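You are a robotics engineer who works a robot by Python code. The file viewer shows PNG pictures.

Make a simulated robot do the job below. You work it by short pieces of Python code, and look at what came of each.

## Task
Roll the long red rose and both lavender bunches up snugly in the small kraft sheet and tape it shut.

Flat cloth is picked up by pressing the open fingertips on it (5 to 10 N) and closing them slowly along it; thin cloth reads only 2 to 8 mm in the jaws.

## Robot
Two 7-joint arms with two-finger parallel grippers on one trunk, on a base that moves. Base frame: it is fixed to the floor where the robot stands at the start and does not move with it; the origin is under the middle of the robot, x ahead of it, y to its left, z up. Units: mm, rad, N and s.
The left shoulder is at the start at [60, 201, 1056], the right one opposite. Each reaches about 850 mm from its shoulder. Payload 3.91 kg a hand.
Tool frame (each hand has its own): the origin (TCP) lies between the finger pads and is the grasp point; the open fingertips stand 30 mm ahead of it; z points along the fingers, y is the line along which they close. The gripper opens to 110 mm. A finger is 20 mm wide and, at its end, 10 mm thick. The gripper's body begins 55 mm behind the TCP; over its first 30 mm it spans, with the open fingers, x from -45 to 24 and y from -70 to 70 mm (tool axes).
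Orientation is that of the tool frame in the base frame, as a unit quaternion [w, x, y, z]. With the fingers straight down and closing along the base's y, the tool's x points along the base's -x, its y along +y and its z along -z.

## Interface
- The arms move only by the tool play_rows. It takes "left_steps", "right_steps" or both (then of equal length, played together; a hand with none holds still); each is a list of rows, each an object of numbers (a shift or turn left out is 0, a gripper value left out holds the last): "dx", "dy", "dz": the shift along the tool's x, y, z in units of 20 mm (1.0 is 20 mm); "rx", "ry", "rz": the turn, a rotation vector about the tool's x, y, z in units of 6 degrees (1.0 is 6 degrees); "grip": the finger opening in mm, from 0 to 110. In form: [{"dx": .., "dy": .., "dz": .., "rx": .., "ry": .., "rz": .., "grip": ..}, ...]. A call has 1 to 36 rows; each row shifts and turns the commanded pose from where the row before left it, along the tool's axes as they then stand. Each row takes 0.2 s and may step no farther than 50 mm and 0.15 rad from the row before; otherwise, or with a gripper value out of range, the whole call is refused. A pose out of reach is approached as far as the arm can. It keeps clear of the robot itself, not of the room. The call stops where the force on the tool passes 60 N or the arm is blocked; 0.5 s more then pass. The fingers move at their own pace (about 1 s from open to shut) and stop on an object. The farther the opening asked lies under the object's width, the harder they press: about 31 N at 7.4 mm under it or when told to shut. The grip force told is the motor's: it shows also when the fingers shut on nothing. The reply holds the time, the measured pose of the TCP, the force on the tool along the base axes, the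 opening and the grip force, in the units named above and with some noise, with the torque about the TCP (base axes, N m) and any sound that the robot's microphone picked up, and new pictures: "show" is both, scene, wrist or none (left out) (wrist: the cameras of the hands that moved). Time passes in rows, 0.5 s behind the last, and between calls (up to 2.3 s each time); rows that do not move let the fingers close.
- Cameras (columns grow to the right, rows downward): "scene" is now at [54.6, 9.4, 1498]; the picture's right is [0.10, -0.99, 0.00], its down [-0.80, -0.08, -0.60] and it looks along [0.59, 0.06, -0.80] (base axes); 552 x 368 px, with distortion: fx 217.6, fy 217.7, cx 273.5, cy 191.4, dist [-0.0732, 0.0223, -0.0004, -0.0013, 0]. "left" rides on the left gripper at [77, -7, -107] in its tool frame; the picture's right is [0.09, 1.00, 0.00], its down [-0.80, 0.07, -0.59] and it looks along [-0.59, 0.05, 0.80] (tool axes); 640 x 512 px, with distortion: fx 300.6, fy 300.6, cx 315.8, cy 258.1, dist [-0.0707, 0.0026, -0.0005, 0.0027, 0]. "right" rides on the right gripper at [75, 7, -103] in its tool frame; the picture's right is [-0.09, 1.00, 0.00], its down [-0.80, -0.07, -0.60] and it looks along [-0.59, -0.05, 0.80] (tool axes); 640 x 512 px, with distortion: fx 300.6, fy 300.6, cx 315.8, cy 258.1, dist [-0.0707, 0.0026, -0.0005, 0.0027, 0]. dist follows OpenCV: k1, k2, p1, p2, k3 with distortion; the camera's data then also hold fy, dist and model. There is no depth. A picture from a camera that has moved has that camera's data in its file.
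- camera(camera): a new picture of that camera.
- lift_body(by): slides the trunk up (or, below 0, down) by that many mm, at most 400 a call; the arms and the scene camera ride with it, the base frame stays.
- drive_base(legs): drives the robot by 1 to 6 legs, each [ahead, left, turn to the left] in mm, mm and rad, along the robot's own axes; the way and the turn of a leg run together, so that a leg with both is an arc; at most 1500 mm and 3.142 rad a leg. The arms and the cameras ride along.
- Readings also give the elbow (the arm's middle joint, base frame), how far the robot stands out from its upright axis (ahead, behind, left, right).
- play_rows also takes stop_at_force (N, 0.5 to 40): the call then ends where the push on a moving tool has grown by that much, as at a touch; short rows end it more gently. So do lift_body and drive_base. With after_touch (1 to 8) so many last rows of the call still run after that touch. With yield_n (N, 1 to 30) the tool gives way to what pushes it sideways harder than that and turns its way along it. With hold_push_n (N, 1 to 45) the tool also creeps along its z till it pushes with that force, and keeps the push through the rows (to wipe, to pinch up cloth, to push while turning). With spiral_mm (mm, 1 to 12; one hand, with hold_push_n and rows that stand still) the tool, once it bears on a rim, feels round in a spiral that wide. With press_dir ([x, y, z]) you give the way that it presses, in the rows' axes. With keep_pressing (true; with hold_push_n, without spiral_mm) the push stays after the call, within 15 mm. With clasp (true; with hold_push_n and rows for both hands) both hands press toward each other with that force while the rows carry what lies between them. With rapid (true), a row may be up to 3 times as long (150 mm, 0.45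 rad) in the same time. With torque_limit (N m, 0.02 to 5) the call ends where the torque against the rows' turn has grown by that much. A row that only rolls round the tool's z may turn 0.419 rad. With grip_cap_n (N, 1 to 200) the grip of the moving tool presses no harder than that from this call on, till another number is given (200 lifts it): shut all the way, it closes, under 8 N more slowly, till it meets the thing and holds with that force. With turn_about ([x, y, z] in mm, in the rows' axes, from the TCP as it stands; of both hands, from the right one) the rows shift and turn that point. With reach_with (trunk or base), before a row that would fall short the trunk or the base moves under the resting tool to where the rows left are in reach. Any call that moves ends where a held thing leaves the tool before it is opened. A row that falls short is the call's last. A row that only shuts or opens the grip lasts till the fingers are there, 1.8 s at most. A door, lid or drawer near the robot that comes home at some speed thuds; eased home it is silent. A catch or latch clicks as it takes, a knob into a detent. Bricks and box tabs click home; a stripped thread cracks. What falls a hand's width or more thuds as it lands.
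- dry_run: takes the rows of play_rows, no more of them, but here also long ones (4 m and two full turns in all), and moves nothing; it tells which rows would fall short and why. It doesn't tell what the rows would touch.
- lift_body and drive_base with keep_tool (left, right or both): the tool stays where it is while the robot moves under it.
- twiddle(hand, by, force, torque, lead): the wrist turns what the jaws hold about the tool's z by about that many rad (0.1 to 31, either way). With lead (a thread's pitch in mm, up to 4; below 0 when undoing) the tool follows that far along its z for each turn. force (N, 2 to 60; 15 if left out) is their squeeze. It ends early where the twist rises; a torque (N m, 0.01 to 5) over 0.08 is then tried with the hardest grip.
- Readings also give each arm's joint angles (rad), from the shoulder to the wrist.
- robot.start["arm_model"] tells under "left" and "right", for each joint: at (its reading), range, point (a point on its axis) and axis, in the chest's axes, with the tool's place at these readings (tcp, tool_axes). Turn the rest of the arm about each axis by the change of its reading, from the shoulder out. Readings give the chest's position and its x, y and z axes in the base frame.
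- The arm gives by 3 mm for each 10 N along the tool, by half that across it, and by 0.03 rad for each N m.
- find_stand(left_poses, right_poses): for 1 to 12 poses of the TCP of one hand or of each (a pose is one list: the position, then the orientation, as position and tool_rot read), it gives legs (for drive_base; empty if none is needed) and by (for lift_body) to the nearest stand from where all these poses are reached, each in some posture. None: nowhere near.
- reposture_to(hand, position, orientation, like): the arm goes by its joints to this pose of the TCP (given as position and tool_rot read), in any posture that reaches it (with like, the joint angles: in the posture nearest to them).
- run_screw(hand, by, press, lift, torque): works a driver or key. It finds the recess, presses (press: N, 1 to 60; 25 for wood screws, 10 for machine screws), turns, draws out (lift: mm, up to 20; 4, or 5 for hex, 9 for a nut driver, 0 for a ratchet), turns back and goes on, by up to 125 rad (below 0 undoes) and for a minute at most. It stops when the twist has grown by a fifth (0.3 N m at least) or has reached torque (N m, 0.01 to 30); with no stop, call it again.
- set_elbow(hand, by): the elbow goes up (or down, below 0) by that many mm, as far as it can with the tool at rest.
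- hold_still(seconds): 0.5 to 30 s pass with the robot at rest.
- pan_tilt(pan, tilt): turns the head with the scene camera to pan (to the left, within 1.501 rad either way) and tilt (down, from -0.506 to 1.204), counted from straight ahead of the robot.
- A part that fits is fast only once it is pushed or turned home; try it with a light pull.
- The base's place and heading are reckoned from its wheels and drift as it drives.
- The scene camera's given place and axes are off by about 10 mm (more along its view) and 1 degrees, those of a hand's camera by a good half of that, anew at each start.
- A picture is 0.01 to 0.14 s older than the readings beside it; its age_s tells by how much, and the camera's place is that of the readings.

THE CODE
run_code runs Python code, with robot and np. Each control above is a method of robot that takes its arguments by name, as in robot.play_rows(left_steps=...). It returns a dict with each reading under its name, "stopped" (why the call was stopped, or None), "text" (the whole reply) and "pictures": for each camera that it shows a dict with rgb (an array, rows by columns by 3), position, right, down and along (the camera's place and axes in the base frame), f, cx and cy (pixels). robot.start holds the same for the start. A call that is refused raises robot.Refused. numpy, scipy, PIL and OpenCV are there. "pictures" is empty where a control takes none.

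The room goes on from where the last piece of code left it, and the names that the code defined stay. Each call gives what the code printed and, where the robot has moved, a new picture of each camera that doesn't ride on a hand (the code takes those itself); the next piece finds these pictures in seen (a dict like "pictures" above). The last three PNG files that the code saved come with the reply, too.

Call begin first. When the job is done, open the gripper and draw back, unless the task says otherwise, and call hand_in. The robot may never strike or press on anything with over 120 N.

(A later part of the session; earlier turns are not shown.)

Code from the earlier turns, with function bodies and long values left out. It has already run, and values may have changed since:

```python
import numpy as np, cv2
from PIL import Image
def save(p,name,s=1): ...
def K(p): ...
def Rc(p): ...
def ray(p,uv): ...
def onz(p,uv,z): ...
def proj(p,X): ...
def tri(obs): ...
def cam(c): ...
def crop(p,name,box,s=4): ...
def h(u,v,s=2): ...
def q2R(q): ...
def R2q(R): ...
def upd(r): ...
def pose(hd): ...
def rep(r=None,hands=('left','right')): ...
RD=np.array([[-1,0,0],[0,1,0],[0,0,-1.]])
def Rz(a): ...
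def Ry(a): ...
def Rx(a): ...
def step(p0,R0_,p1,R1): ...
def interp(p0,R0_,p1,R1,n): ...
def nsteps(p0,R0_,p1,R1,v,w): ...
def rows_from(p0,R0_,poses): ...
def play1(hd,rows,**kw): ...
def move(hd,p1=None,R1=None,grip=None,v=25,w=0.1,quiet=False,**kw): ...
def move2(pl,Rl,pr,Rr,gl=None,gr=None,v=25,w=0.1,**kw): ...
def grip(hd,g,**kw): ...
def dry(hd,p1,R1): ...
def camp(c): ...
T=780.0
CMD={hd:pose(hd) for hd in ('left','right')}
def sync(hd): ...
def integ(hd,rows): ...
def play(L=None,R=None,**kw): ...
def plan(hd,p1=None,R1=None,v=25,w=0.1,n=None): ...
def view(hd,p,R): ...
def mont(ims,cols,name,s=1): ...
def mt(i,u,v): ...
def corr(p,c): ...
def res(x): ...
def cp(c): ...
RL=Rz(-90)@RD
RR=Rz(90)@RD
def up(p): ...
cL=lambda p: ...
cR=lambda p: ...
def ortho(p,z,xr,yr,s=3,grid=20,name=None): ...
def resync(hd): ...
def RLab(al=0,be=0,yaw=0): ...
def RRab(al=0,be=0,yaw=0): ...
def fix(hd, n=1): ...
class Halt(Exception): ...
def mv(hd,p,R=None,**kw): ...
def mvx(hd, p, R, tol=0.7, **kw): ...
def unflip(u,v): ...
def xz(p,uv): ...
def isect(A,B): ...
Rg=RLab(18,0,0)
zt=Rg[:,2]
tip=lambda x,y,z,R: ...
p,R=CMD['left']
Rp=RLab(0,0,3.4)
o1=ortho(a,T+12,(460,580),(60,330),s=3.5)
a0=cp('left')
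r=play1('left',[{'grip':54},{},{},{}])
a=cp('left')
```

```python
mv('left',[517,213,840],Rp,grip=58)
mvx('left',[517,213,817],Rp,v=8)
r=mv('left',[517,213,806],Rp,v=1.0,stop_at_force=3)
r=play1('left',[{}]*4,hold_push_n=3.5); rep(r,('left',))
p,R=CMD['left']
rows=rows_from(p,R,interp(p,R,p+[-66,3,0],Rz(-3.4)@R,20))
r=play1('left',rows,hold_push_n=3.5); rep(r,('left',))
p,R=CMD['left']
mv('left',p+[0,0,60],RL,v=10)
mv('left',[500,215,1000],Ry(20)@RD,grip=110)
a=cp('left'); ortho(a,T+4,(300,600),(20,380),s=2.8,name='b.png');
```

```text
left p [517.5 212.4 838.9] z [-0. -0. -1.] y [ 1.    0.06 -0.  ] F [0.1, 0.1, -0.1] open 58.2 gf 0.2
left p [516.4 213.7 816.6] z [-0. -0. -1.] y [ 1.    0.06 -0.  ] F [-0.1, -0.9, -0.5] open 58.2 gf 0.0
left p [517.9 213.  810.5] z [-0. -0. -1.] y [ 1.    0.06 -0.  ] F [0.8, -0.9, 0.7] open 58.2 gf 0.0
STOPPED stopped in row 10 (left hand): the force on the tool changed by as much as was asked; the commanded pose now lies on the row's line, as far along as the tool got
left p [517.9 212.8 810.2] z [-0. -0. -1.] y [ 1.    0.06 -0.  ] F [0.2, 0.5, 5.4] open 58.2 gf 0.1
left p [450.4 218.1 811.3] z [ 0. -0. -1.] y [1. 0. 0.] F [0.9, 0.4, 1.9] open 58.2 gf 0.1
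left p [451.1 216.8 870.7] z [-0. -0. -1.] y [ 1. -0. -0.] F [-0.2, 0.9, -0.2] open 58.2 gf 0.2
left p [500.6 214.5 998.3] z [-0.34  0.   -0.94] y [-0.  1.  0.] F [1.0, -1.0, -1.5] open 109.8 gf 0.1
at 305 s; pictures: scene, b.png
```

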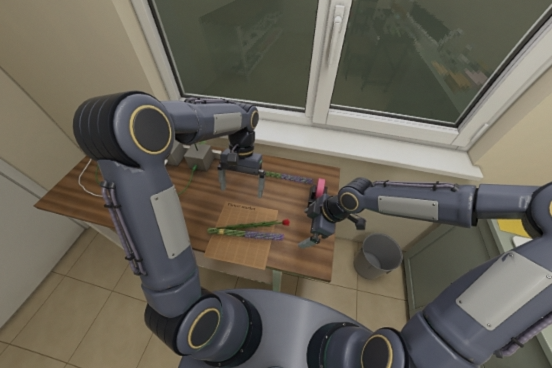

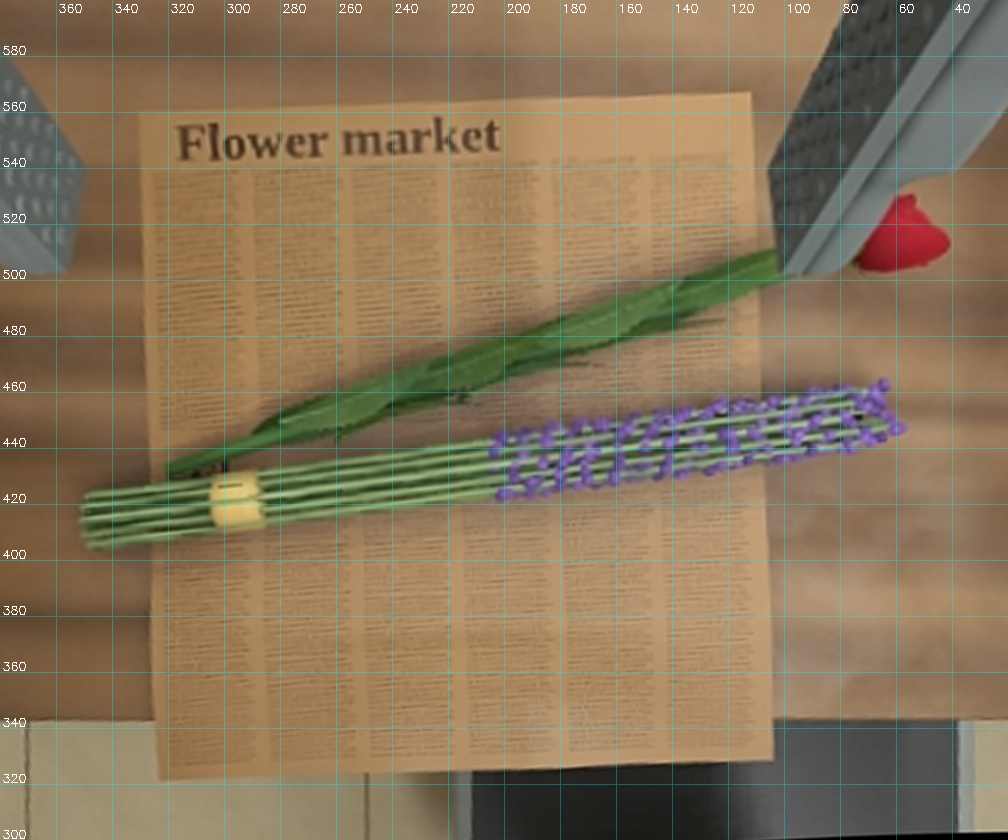

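```python
Rp=RLab(0,0,10)
mv('left',[455,180,880],Rp,grip=84)
mvx('left',[455,180,835],Rp)
mv('left',[455,180,815],Rp,v=4)
for g in (74,66,58,52,47):
    r=play1('left',[{'grip':g},{},{}],grip_cap_n=4)
r=play1('left',[{'grip':36},{},{},{}],grip_cap_n=4); rep(r,('left',))
a0=cp('left')
r=play1('left',[{'grip':52},{},{},{}])
mv('left',[455,180,860],Rp,v=10)
mv('left',[500,215,1000],Ry(20)@RD,grip=110)
a=cp('left'); ortho(a,T+11,(380,540),(20,380),s=2.8,name='b.png'); Image.fromarray(up(a0)).save('a.png')
```

```text
left p [455.3 180.  878.4] z [-0.  0. -1.] y [ 0.99  0.17 -0.  ] F [-0.3, 0.5, -0.4] open 83.7 gf 0.0
left p [455.4 178.9 833.3] z [-0. -0. -1.] y [ 0.98  0.17 -0.  ] F [-0.5, -0.5, -0.4] open 83.7 gf 0.1
left p [455.5 178.9 813.6] z [-0. -0. -1.] y [ 0.98  0.17 -0.  ] F [0.0, -0.1, 0.3] open 83.7 gf 0.1
left p [456.3 178.4 814.4] z [-0. -0. -1.] y [ 0.98  0.17 -0.  ] F [0.2, -0.4, -0.6] open 45.6 gf 3.9
left p [455.6 180.4 860.1] z [-0. -0. -1.] y [ 0.99  0.17 -0.  ] F [0.6, 0.8, -0.8] open 51.9 gf 0.1
left p [498.9 215.3 999.1] z [-0.34 -0.   -0.94] y [ 0.  1. -0.] F [0.0, 0.3, 0.3] open 110.0 gf 0.0
at 332 s; pictures: scene, b.png, a.png
```

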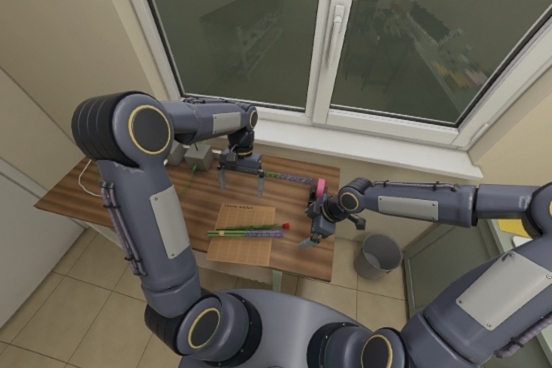

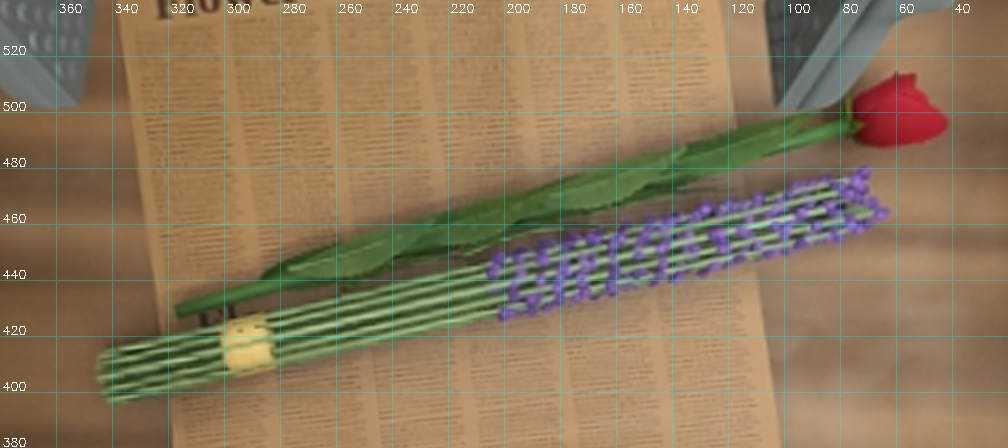

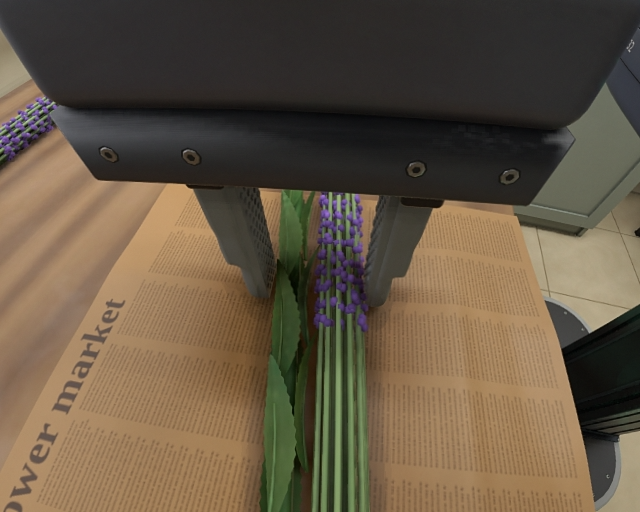

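```python
ortho(a,T+1,(290,600),(20,380),s=2.8,name='b.png');
```

```text
at 332 s; pictures: b.png
```

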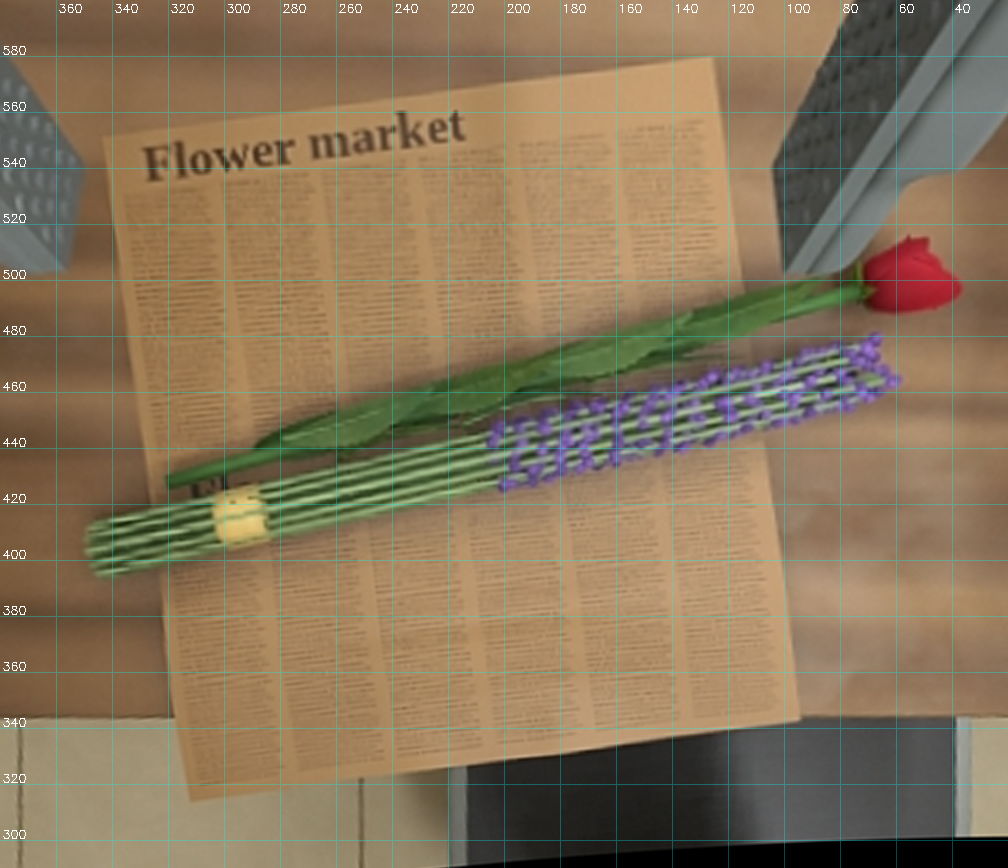

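```python
Rp=RLab(0,0,13.5)
mv('left',[451,195,880],Rp,grip=56)
mvx('left',[451,195,835],Rp)
mv('left',[451,195,814],Rp,v=4)
r=play1('left',[{'grip':48},{},{},{'grip':30},{},{},{},{}],grip_cap_n=7); rep(r,('left',))
a0=cp('left')
r=mv('left',[451,195,808],Rp,v=0.7,stop_at_force=2.5)
p,R=CMD['left']
rows=rows_from(p,R,interp(p,R,p+[-3,3,0],Rz(-7.6)@R,12))
r=play1('left',rows,hold_push_n=3); rep(r,('left',))
a1=cp('left')
p,R=CMD['left']; mv('left',p+[0,0,7],R,v=2)
a2=cp('left')
mont([up(a0),up(a1),up(a2)],3,'a.png',1)
mv('right',[450,20,930],Rx(20)@RR)
b=cp('right'); ortho(b,T+1,(290,600),(20,380),s=2.5,name='b.png');
```

```text
left p [451.8 195.2 879. ] z [-0. -0. -1.] y [ 0.97  0.23 -0.  ] F [0.2, -0.1, 0.6] open 67.1 gf 0.1
left p [450.2 195.9 835.6] z [-0. -0. -1.] y [ 0.97  0.23 -0.  ] F [0.7, 0.3, 0.4] open 55.0 gf 0.1
left p [449.9 195.6 814.4] z [-0. -0. -1.] y [ 0.97  0.23 -0.  ] F [0.0, -0.8, -0.7] open 59.7 gf 0.0
left p [450.1 195.6 815.3] z [-0. -0. -1.] y [ 0.97  0.23 -0.  ] F [0.0, 0.9, -0.5] open 43.1 gf 7.2
left p [450.3 196.3 814.2] z [-0. -0. -1.] y [ 0.97  0.23 -0.  ] F [-1.0, -0.4, 0.6] open 43.1 gf 8.0
STOPPED stopped in row 4 (left hand): the force on the tool changed by as much as was asked; the commanded pose now lies on the row's line, as far along as the tool got
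left p [448.9 198.  814.3] z [-0. -0. -1.] y [ 0.99  0.11 -0.  ] F [-0.5, -1.2, 2.7] open 43.1 gf 7.7
left p [446.9 198.5 818.5] z [-0. -0. -1.] y [ 0.99  0.11 -0.  ] F [-0.1, -0.1, -0.4] open 43.1 gf 8.7
right p [448.4  21.3 930.9] z [-0.    0.35 -0.94] y [-1.    0.01  0.  ] F [0.7, 0.2, 0.2] open 110.2 gf 0.1
at 354 s; pictures: scene, a.png, b.png
```

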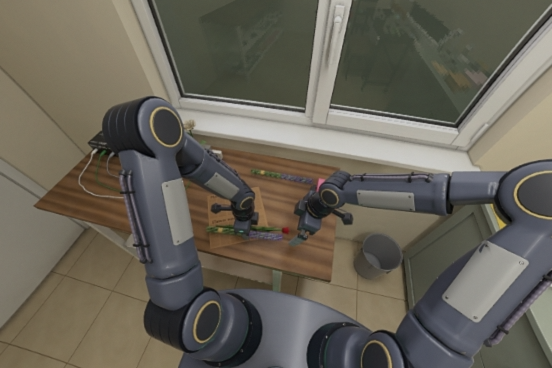

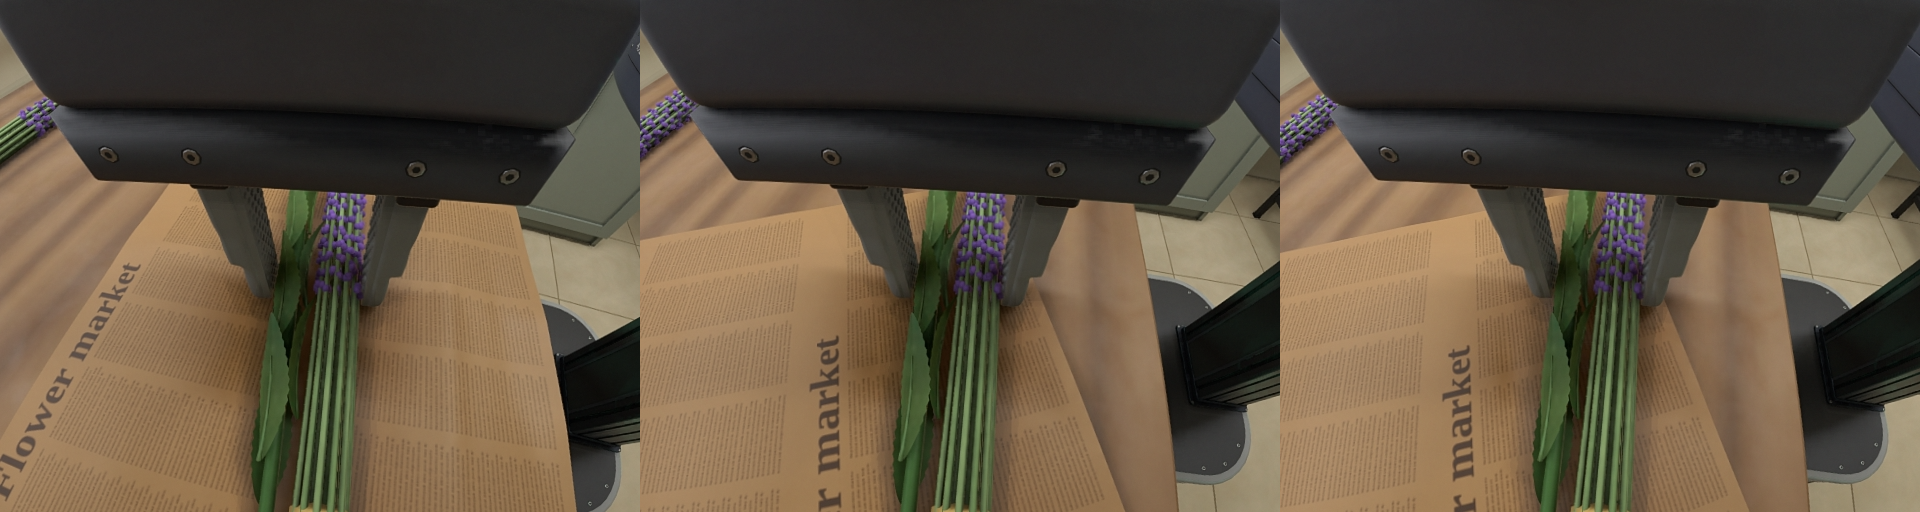

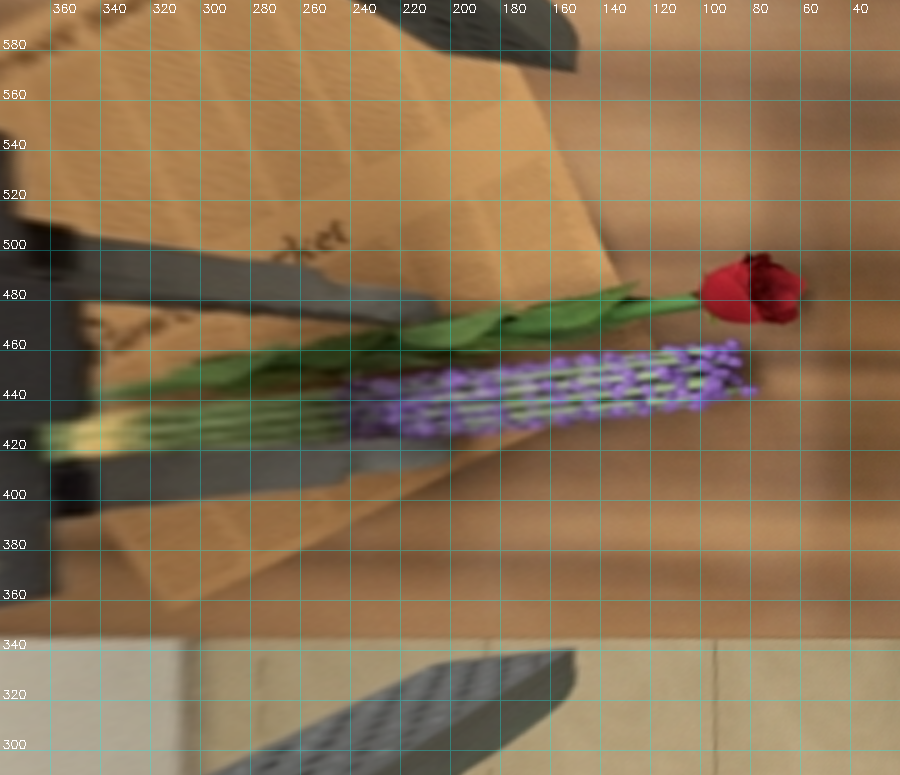

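```python
p,R=CMD['left']; mv('left',p+[0,0,12],R,v=3)
mv('left',[410,400,832],RLab(0,0,3),v=8,w=0.03)
mv('right',[490,170,1000],Rz(20)@Ry(15)@RD)
b=cp('right'); ortho(b,T+1,(320,720),(60,480),s=2.2,name='b.png');
```

```text
left p [446.6 199.2 831.4] z [-0. -0. -1.] y [ 0.99  0.11 -0.  ] F [0.5, -0.1, 0.3] open 43.1 gf 7.5
left p [409.3 402.6 828.7] z [ 0.01 -0.   -1.  ] y [1.   0.05 0.01] F [0.6, 0.7, -0.7] open 43.1 gf 7.2
right p [ 488.3  169.1 1000.6] z [-0.24 -0.08 -0.97] y [-0.33  0.94  0.  ] F [0.0, -0.3, 0.3] open 110.2 gf 0.0
at 367 s; pictures: scene, b.png
```

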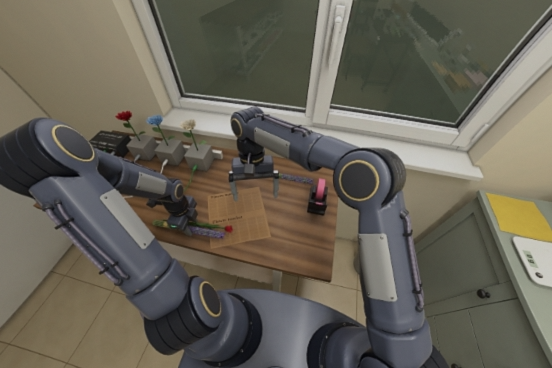

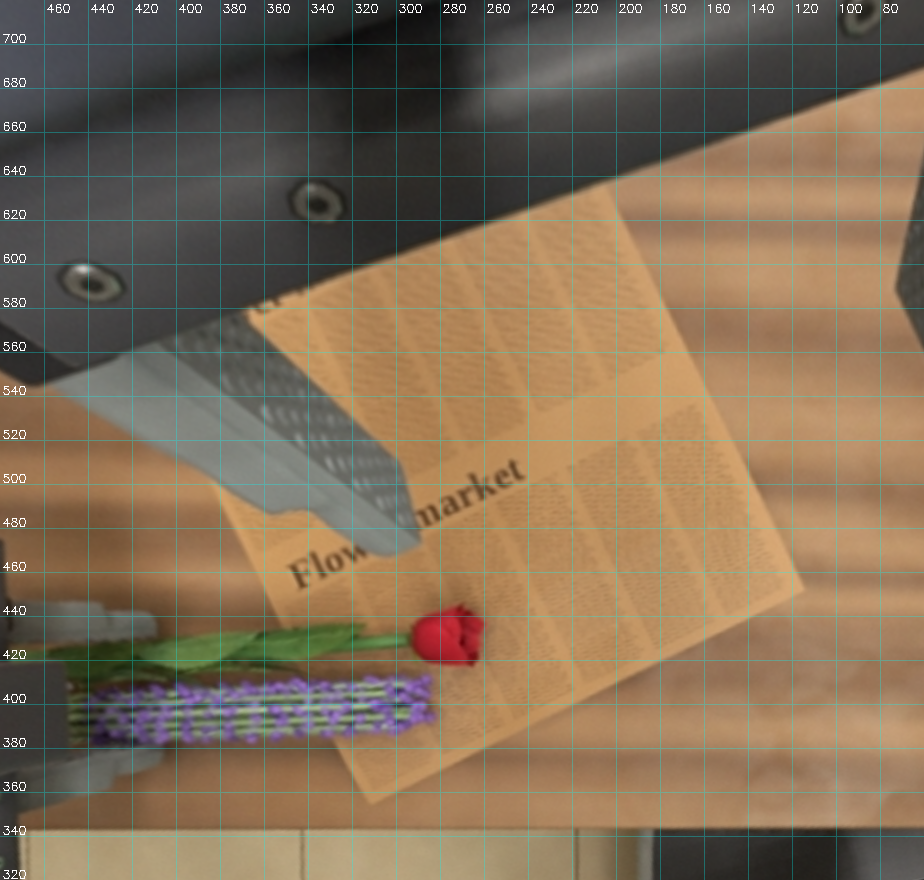

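```python
mv('left',[405,450,832],RLab(0,0,3),v=8)
Rp=RRab(0,0,26.3)
c=np.array([511,266,0])+15*np.array([np.cos(np.radians(26.3)),np.sin(np.radians(26.3)),0])
mv('right',c+[0,-20,880],Rp,grip=90)
mvx('right',c+[0,0,818],Rp)
r=mv('right',c+[0,0,805],Rp,v=1.0,stop_at_force=3)
r=play1('right',[{}]*4,hold_push_n=4); rep(r,('right',))
p,R=CMD['right']
rows=rows_from(p,R,interp(p,R,np.array([455,217,p[2]]),Rz(-26.3)@R,24))
r=play1('right',rows,hold_push_n=4); rep(r,('right',))
p,R=CMD['right']; mv('right',p+[0,0,50],R,v=10)
mv('right',[490,170,1000],Ry(20)@RD,grip=110)
b=cp('right'); ortho(b,T+1,(290,600),(60,380),s=2.5,name='b.png');
```

```text
left p [406.5 453.6 828.8] z [ 0.01 -0.   -1.  ] y [1.   0.05 0.01] F [0.2, -0.6, -0.5] open 43.1 gf 8.2
right p [525.6 254.4 882. ] z [ 0.  0. -1.] y [-0.9  -0.44 -0.  ] F [-0.3, -0.6, 0.4] open 89.8 gf 0.0
right p [524.8 272.2 817.7] z [ 0. -0. -1.] y [-0.9  -0.44  0.  ] F [-0.5, 0.0, 0.0] open 89.8 gf 0.0
right p [525.2 272.  810.9] z [ 0. -0. -1.] y [-0.9  -0.43  0.  ] F [0.5, 0.0, 0.8] open 89.8 gf 0.1
STOPPED stopped in row 11 (right hand): the force on the tool changed by as much as was asked; the commanded pose now lies on the row's line, as far along as the tool got
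right p [525.4 272.1 810.8] z [ 0. -0. -1.] y [-0.9  -0.43  0.  ] F [-0.5, -1.1, 3.2] open 89.8 gf 0.1
right p [456.9 216.6 811.2] z [ 0.  0. -1.] y [-1.    0.01 -0.  ] F [0.8, 0.3, 3.4] open 89.8 gf 0.0
right p [454.2 215.9 860. ] z [ 0.  0. -1.] y [-1.    0.01  0.  ] F [1.3, 0.1, 0.3] open 89.8 gf 0.1
right p [485.9 168.3 998.5] z [-0.35 -0.   -0.94] y [ 0.01  1.   -0.01] F [-0.5, 0.1, -0.1] open 110.1 gf 0.2
at 390 s; pictures: scene, b.png
```

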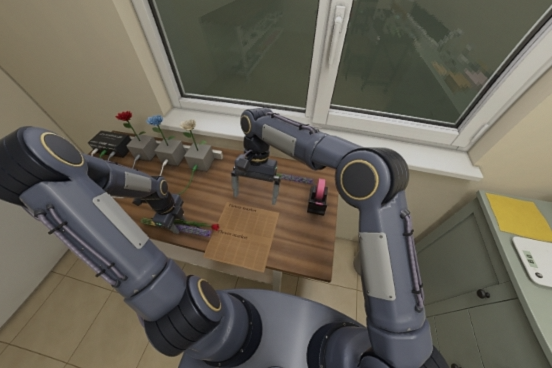

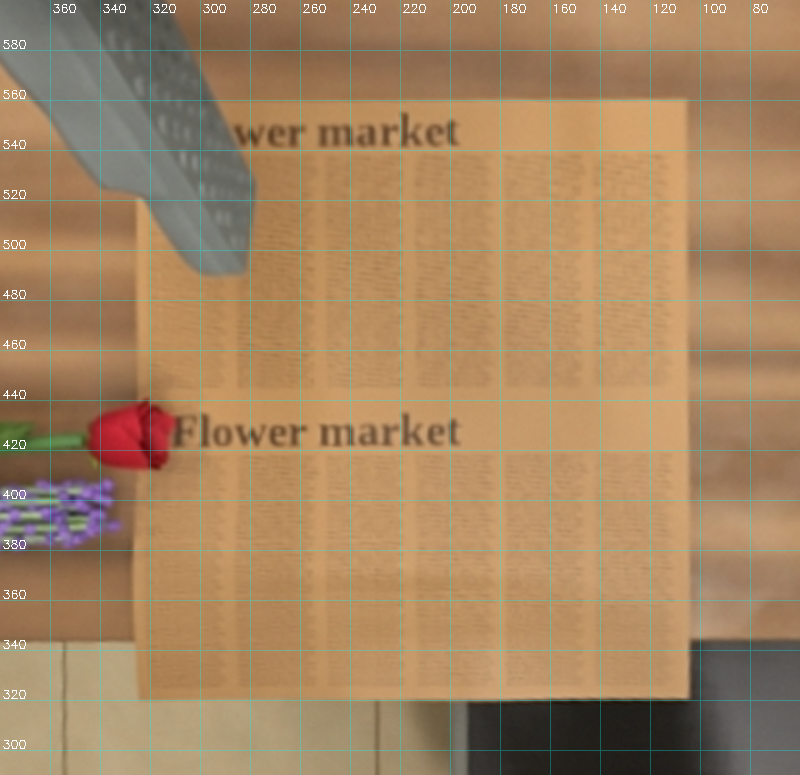

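```python
mv('right',[450,-10,930],Rx(25)@RR)
Rp=RLab(0,0,0)
mv('left',[449,195,832],Rp,v=9,w=0.03)
mvx('left',[449,195,823],Rp,v=3)
sync('left')
for k in range(6):
    dz=pose('left')[0][2]-816.3
    if dz<0.4: break
    p,R=CMD['left']; mv('left',p-[0,0,min(dz*0.7+0.2,4)],R,v=2)
a0=cp('left')
r=play1('left',[{'grip':48},{},{},{},{'grip':54},{},{}]); rep(r,('left',))
mv('left',[449,195,870],Rp,v=10)
mv('left',[500,215,1000],Ry(20)@RD,grip=110)
a=cp('left'); ortho(a,T+6,(300,600),(20,380),s=2.8,name='b.png');
```

```text
right p [445.3 -10.2 928.1] z [ 0.01  0.42 -0.91] y [-1.    0.01 -0.  ] F [-0.7, -0.1, 0.0] open 110.1 gf 0.0
left p [449.  196.1 829. ] z [ 0.  0. -1.] y [ 1. -0.  0.] F [0.7, -0.1, -0.7] open 43.1 gf 7.0
left p [449.9 194.1 823.3] z [ 0.  0. -1.] y [ 1.   -0.01  0.  ] F [0.6, 0.6, -0.3] open 43.1 gf 7.6
left p [449.1 193.8 818. ] z [-0. -0. -1.] y [ 1. -0.  0.] F [0.2, 0.3, -0.9] open 43.1 gf 7.5
left p [448.6 193.8 816.6] z [-0. -0. -1.] y [ 1.   -0.01  0.  ] F [-0.3, -0.5, -0.4] open 43.1 gf 7.8
left p [449.8 195.6 816.2] z [ 0. -0. -1.] y [ 1.   -0.01  0.  ] F [0.0, -0.1, -0.2] open 54.3 gf 0.1
left p [448.7 196.3 870.6] z [ 0.01 -0.01 -1.  ] y [1.   0.   0.01] F [-0.6, 0.2, 0.3] open 54.3 gf 0.1
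left p [498.7 216.5 998.8] z [-0.33 -0.   -0.94] y [-0.  1. -0.] F [0.4, 0.5, 0.2] open 109.6 gf 0.0
at 413 s; pictures: scene, b.png
```

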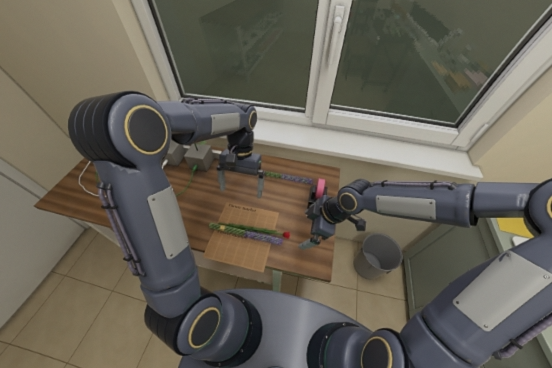

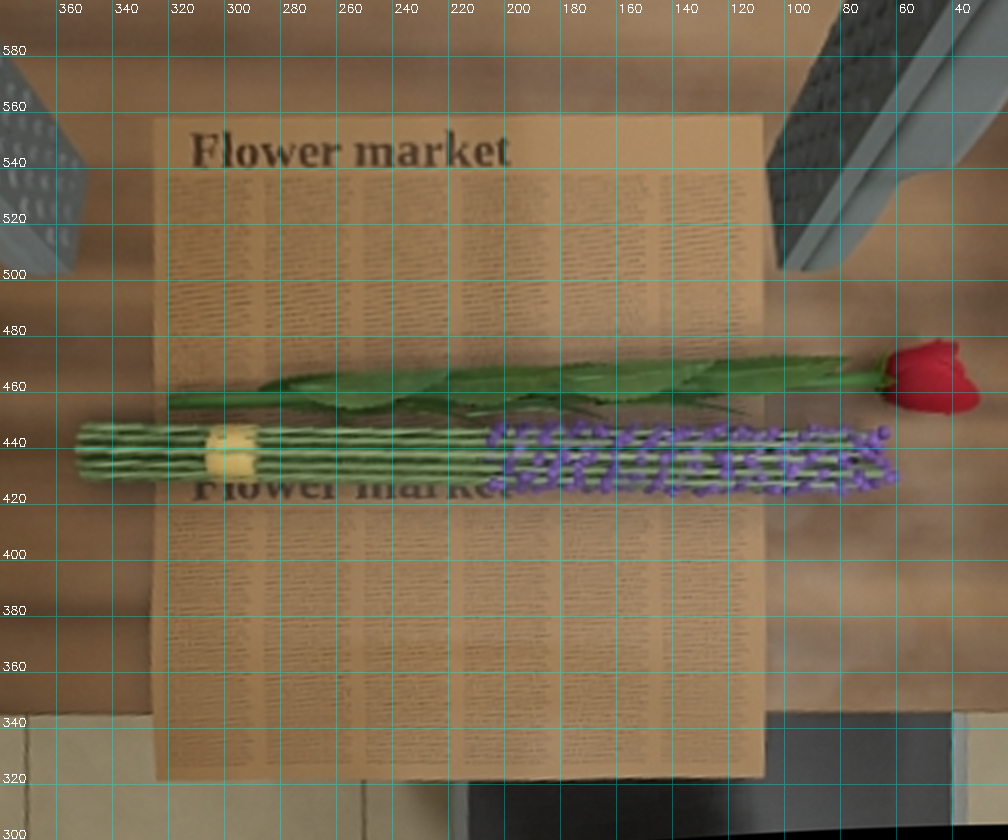

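```python
def settle_z(hd,z,maxn=6):
    for k in range(maxn):
        dz=pose(hd)[0][2]-z
        if dz<0.4: break
        p,R=CMD[hd]; mv(hd,p-[0,0,min(dz*0.7+0.2,5)],R,v=2,quiet=True)
    rep(None,(hd,))
mv('left',[738,141,880],RL,grip=42)
mvx('left',[738,141,825],RL)
settle_z('left',811.8)
r=play1('left',[{'grip':0}]+[{}]*6,grip_cap_n=13); rep(r,('left',))
p,R=CMD['left']; mv('left',p+[0,0,10],R,v=3)
p,R=CMD['left']; mv('left',p+[0,75,0],R,v=8)
mv('left',[560,218,830],RL,v=10)
mv('left',[500,218,848],RL,v=7)
mvx('left',[449.5,218,846],RL,v=6)
a=cp('left'); mv('right',[449,-20,845],Rx(52)@RR); b=cp('right'); mont([up(a),up(b)],2,'a.png',1.3)
```

```text
left p [734.3 143.2 882.3] z [ 0.  0. -1.] y [1. 0. 0.] F [-1.2, 0.5, 0.3] open 52.5 gf 0.1
left p [738.6 139.5 825.3] z [ 0.01  0.   -1.  ] y [ 1.   -0.    0.01] F [-1.3, 0.4, 0.5] open 43.8 gf 0.1
left p [736.4 139.3 811.1] z [ 0.01 -0.   -1.  ] y [1.   0.   0.01] F [0.6, -1.0, 0.7] open 42.2 gf 0.0
left p [736.5 140.3 811.8] z [ 0. -0. -1.] y [ 1. -0.  0.] F [-0.1, 0.6, -0.5] open 21.7 gf 11.2
left p [735.8 139.5 822.4] z [ 0. -0. -1.] y [ 1. -0.  0.] F [-0.3, -0.4, -0.9] open 21.7 gf 11.8
left p [737.8 215.5 822.4] z [ 0. -0. -1.] y [ 1. -0.  0.] F [0.5, 0.1, 0.0] open 21.7 gf 11.6
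left p [559.3 216.8 829.3] z [ 0. -0. -1.] y [ 1. -0.  0.] F [-0.4, -0.3, -0.2] open 21.7 gf 12.0
left p [499.5 216.6 846.7] z [ 0. -0. -1.] y [ 1. -0.  0.] F [0.5, -0.3, -0.7] open 21.7 gf 11.9
left p [449.4 216.6 846.9] z [ 0. -0. -1.] y [ 1. -0.  0.] F [0.3, -0.5, 0.0] open 21.7 gf 11.6
right p [445.  -20.7 844.8] z [ 0.    0.79 -0.62] y [-1.  0. -0.] F [-0.1, -0.4, -0.8] open 110.1 gf 0.0
at 442 s; pictures: scene, a.png
```

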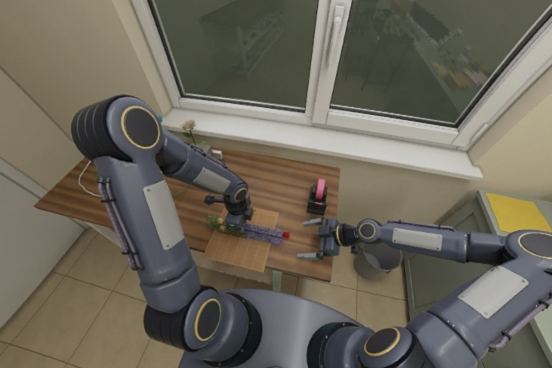

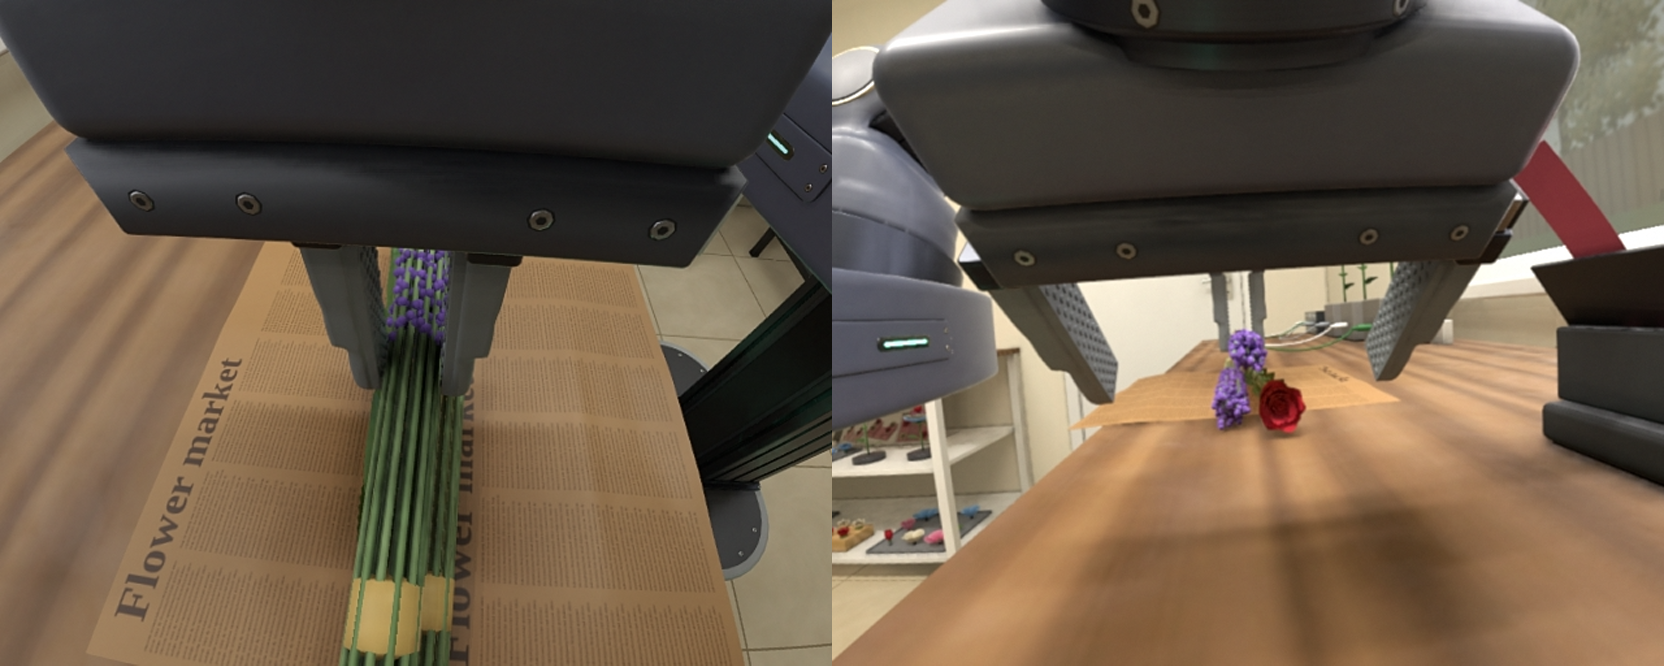

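```python
p,R=CMD['left']; mv('left',p+[0.7,0,-6],R,v=2)
settle_z('left',834.8)
b0=cp('right')
r=play1('left',[{'grip':26},{},{},{},{'grip':32},{},{}]); rep(r,('left',))
p,R=CMD['left']; mv('left',p+[0,0,50],R,v=6)
b=cp('right'); a=cp('left')
mont([up(b0)[200:400,200:440],up(b)[200:400,200:440]],2,'a.png',3)
mv('left',[500,215,1000],Ry(20)@RD,grip=110)
a=cp('left'); ortho(a,T+12,(300,600),(20,380),s=2.5,name='b.png');
```

```text
left p [451.7 215.  841.3] z [ 0.   -0.01 -1.  ] y [ 1. -0.  0.] F [-1.6, -0.2, -0.2] open 21.7 gf 12.1
left p [452.5 217.8 834.2] z [ 0.   -0.01 -1.  ] y [1. 0. 0.] F [0.5, 0.4, 1.5] open 21.5 gf 12.2
left p [450.7 215.6 836.9] z [ 0. -0. -1.] y [1. 0. 0.] F [0.0, 0.2, 1.2] open 32.1 gf 0.0
left p [450.1 216.4 887.1] z [ 0.01 -0.   -1.  ] y [1.   0.   0.01] F [-0.3, 0.4, -0.1] open 32.1 gf 0.0
left p [ 499.2  212.9 1001.1] z [-0.34 -0.   -0.94] y [-0.01  1.    0.  ] F [-0.9, -0.6, -0.9] open 110.0 gf 0.1
at 452 s; pictures: scene, a.png, b.png
```

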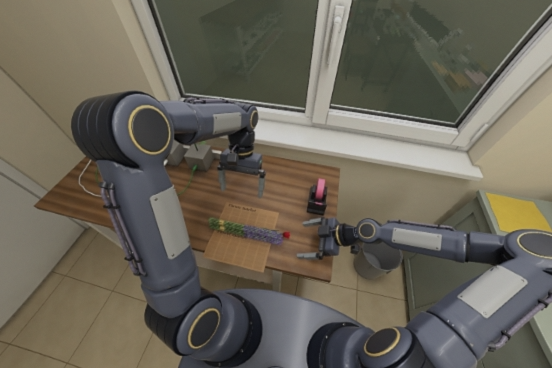

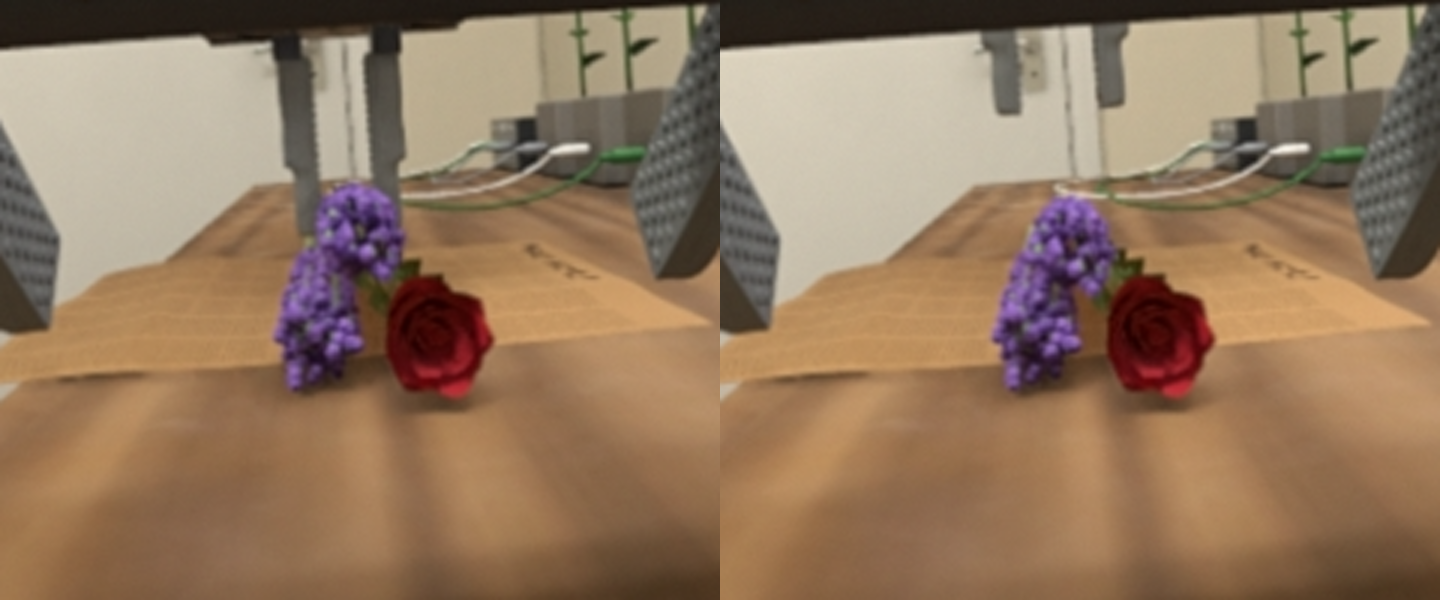

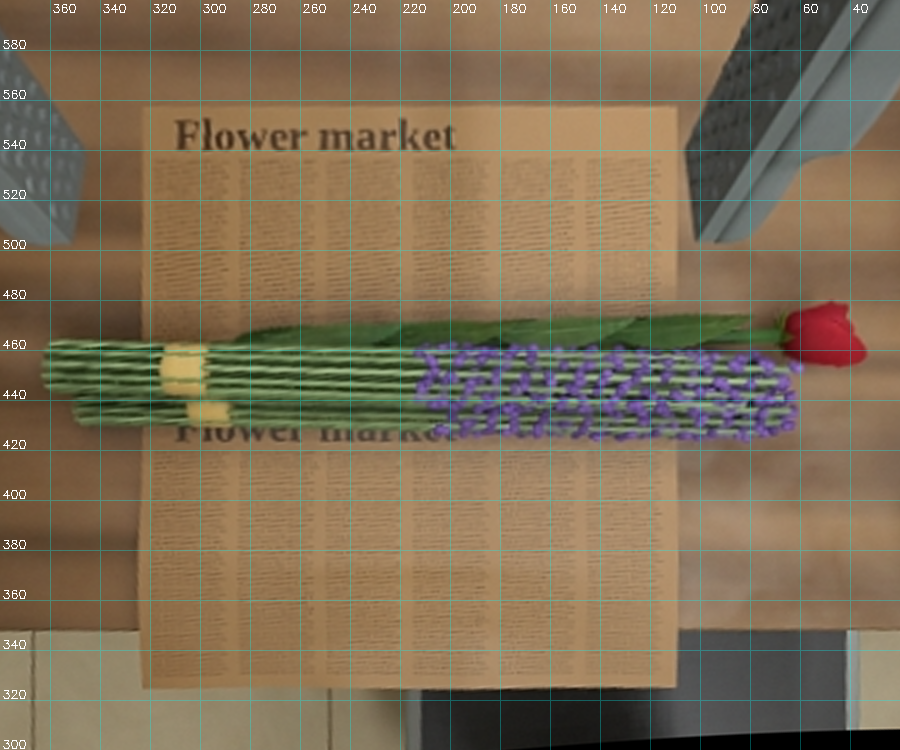

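```python
mv('right',[445,-20,900],Rx(45)@RR)
move2([470,330,1000],RD,[470,-120,1000],RD)
r=upd(robot.drive_base(legs=[[-105,0,0],[0,200,0]])); rep(r); print(r['robot x, y, heading'])
sync('left');sync('right')
r=upd(robot.pan_tilt(pan=0.0,tilt=1.0))
mv('right',[400,0,1000],RD)
mv('left',[500,215,1000],Ry(20)@RD,grip=110)
a=cp('left'); ortho(a,T+1,(300,600),(20,380),s=2.5,name='b.png');
```

```text
right p [440.8 -19.8 897.2] z [-0.    0.71 -0.71] y [-1.  0.  0.] F [-0.4, 0.2, 0.3] open 110.1 gf 0.1
left p [ 469.5  329.8 1000.5] z [ 0.01 -0.01 -1.  ] y [-0.    1.   -0.01] F [0.2, 0.7, 0.3] open 110.0 gf 0.1
right p [ 465.8 -120.8  999.2] z [ 0.  0. -1.] y [0.01 1.   0.  ] F [0.5, -0.3, -0.5] open 110.1 gf 0.0
left p [366.3 530.5 999.3] z [ 0.01 -0.01 -1.  ] y [ 0.    1.   -0.01] F [0.0, 0.1, -0.9] open 110.0 gf 0.0
right p [360.8  77.5 999. ] z [-0.  0. -1.] y [ 0.01  1.   -0.  ] F [0.3, 0.7, 0.3] open 110.1 gf 0.0
[-29.1, 200.7, -0.001]
right p [ 4.008e+02 -6.000e-01  9.983e+02] z [-0.  0. -1.] y [0.01 1.   0.  ] F [0.0, 0.8, -0.1] open 110.1 gf 0.0
left p [ 499.2  214.9 1001.1] z [-0.34  0.   -0.94] y [0. 1. 0.] F [-0.1, 0.3, 0.2] open 110.0 gf 0.1
at 466 s; pictures: scene, b.png
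```

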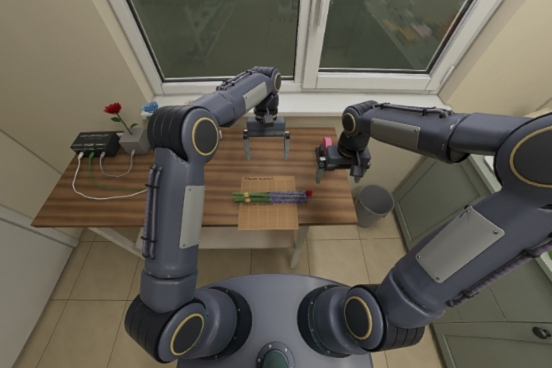

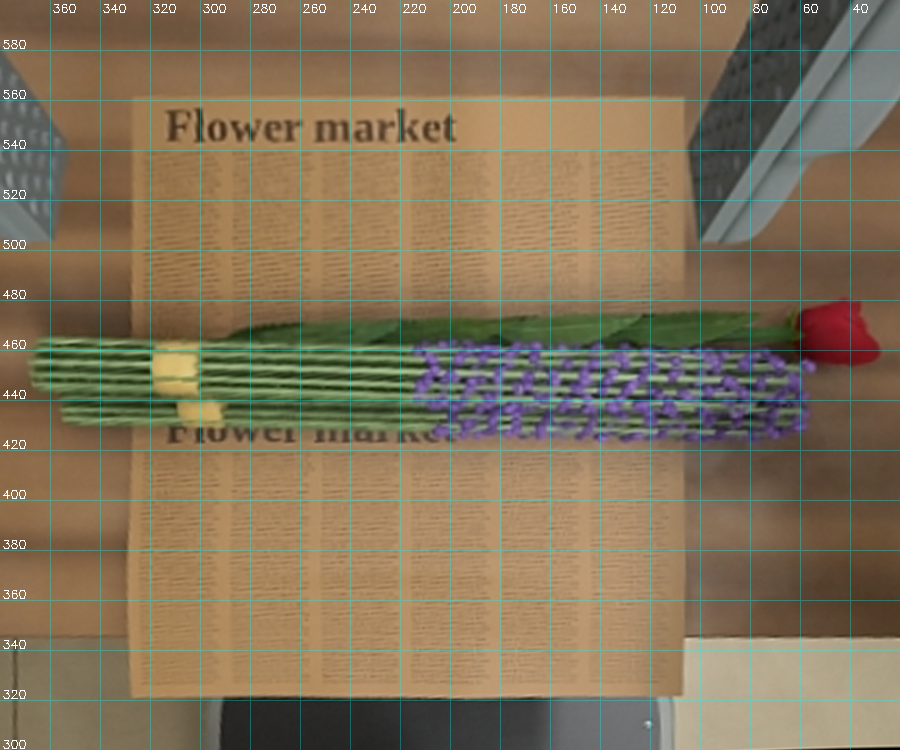

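```python
mv('left',[449.5,200,890],RL,grip=58)
mvx('left',[449.5,200,850],RL)
mvx('left',[449.5,200,822],RL,v=6)
settle_z('left',814.5)
r=play1('left',[{'grip':50},{},{},{'grip':30},{},{},{}],grip_cap_n=7); rep(r,('left',))
z0=pose('left')[0][2]
p,R=CMD['left']; mv('left',p+[0,0,6],R,v=2)
a0=cp('left')
p,R=CMD['left']; mv('left',p+[18,0,0],R,v=3)
settle_z('left',z0+1.2)
r=play1('left',[{'grip':48},{},{},{},{'grip':56},{},{}]); rep(r,('left',))
p,R=CMD['left']; mv('left',p+[0,0,70],R,v=8)
mv('left',[500,215,1000],Ry(20)@RD,grip=110)
a=cp('left'); ortho(a,T+1,(300,600),(20,380),s=2.5,name='b.png'); Image.fromarray(up(a0)).save('a.png')
```

```text
left p [448.7 198.8 891.8] z [-0.  0. -1.] y [ 1. -0. -0.] F [-0.5, 0.4, 0.4] open 57.9 gf 0.1
left p [448.2 199.7 851.4] z [-0.  0. -1.] y [ 1.  0. -0.] F [0.1, -0.3, -0.3] open 57.9 gf 0.1
left p [448.3 199.5 821.9] z [-0.  0. -1.] y [ 1.  0. -0.] F [-0.8, 0.4, 0.5] open 57.9 gf 0.1
left p [449.5 200.9 814.3] z [-0.  0. -1.] y [ 1.  0. -0.] F [-0.7, 0.3, -0.6] open 57.9 gf 0.1
left p [449.7 200.4 814.8] z [ 0.  0. -1.] y [ 1. -0.  0.] F [0.6, -0.3, -0.2] open 42.8 gf 7.8
left p [449.  199.3 821.5] z [ 0.  0. -1.] y [ 1. -0. -0.] F [-0.5, -0.6, -1.0] open 42.8 gf 7.1
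left p [466.3 200.7 820.6] z [ 0.  0. -1.] y [ 1. -0. -0.] F [0.3, 0.5, 0.6] open 42.8 gf 7.2
left p [466.9 199.4 815.2] z [ 0.  0. -1.] y [ 1. -0.  0.] F [-0.3, 0.5, -0.3] open 42.8 gf 7.1
left p [466.6 199.1 814.8] z [ 0.  0. -1.] y [ 1. -0.  0.] F [0.3, -0.6, -0.1] open 55.6 gf 0.1
left p [466.  199.4 888.2] z [ 0.  0. -1.] y [ 1. -0.  0.] F [0.7, 0.5, -0.3] open 55.6 gf 0.0
left p [ 501.5  214.6 1000.5] z [-0.34 -0.   -0.94] y [-0.  1. -0.] F [-0.5, 0.7, 1.4] open 109.7 gf 0.0
at 494 s; pictures: scene, b.png, a.png
```

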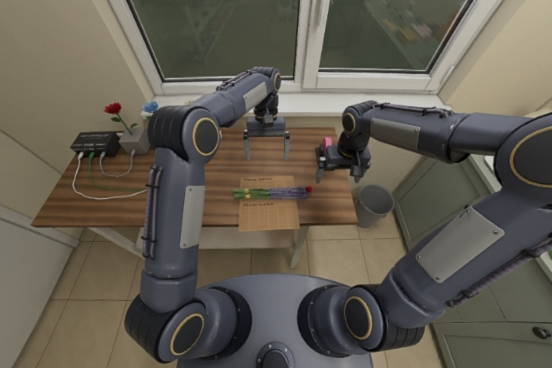

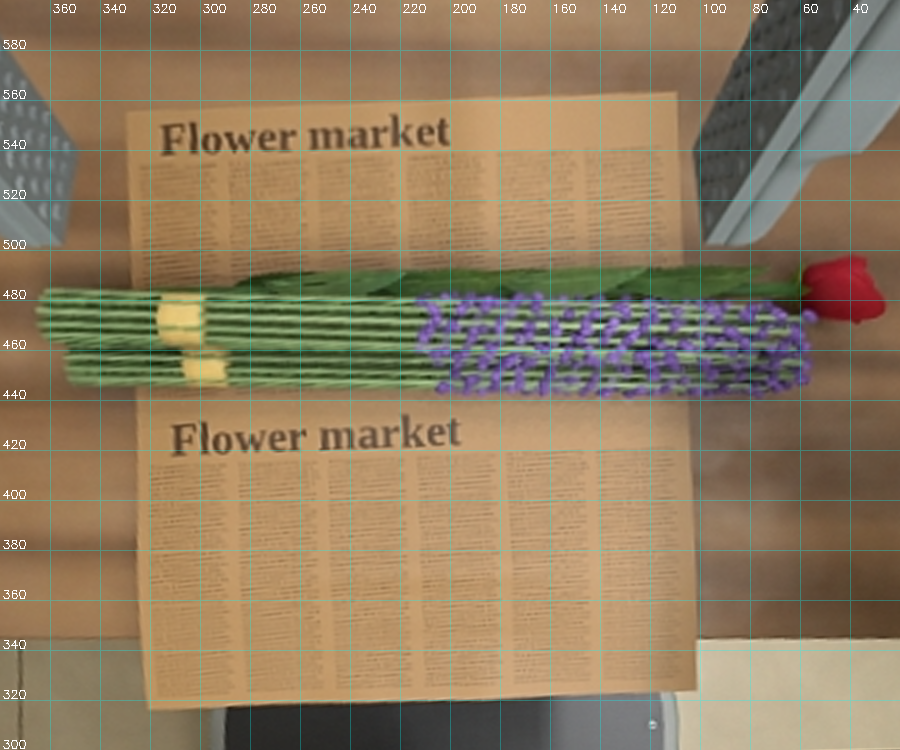

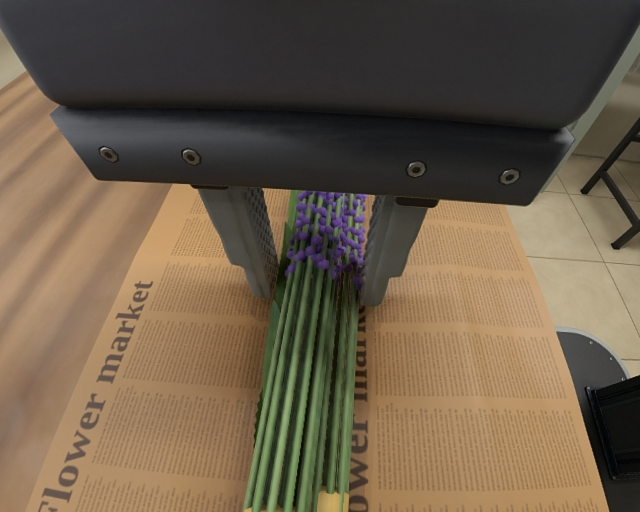

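```python
mv('left',[430,440,920],RLab(0,40,0))
mv('left',[420,440,838],RLab(0,50,0))
def tipp(x,y,z,R): return np.array([x,y,z],float)-30*R[:,2]
def dryseq(hd,poses):
    p0,R0_=CMD[hd]
    r=robot.dry_run(**{hd+'_steps':rows_from(p0,R0_,poses)}); print(r['text'])
be=20
Rg=RRab(65,be)
seq=[(np.array([330,100,930.]),RRab(20,be)),(tipp(300,200,830,Rg),Rg),(tipp(336,210,780.5,Rg),Rg)]
for al,x,z in [(45,360,850),(0,440,905),(-40,510,870),(-60,530,825),(-70,520,810)]:
    R=RRab(al,be); seq.append((tipp(x,210,z,R),R))
dryseq('right',seq)
```

```text
left p [429.5 439.  918.9] z [ 0.   -0.64 -0.77] y [1.   0.   0.01] F [0.5, 0.5, 0.4] open 109.7 gf 0.0
left p [419.6 439.2 838. ] z [-0.   -0.77 -0.64] y [ 1. -0. -0.] F [-0.6, 0.2, -0.2] open 109.7 gf 0.1
right hand would fall short: row 2, 3, 4, 7, 8 (row 2: the arm would meet the robot's body; short by 17.0 mm and 0.105 rad; no clear posture reaches the last pose from here; it does with the base 200.0 mm ahead and 0.0 to the left; with reach_with the robot looks for a place from which the rows are in reach)
at 500 s; pictures: scene
```

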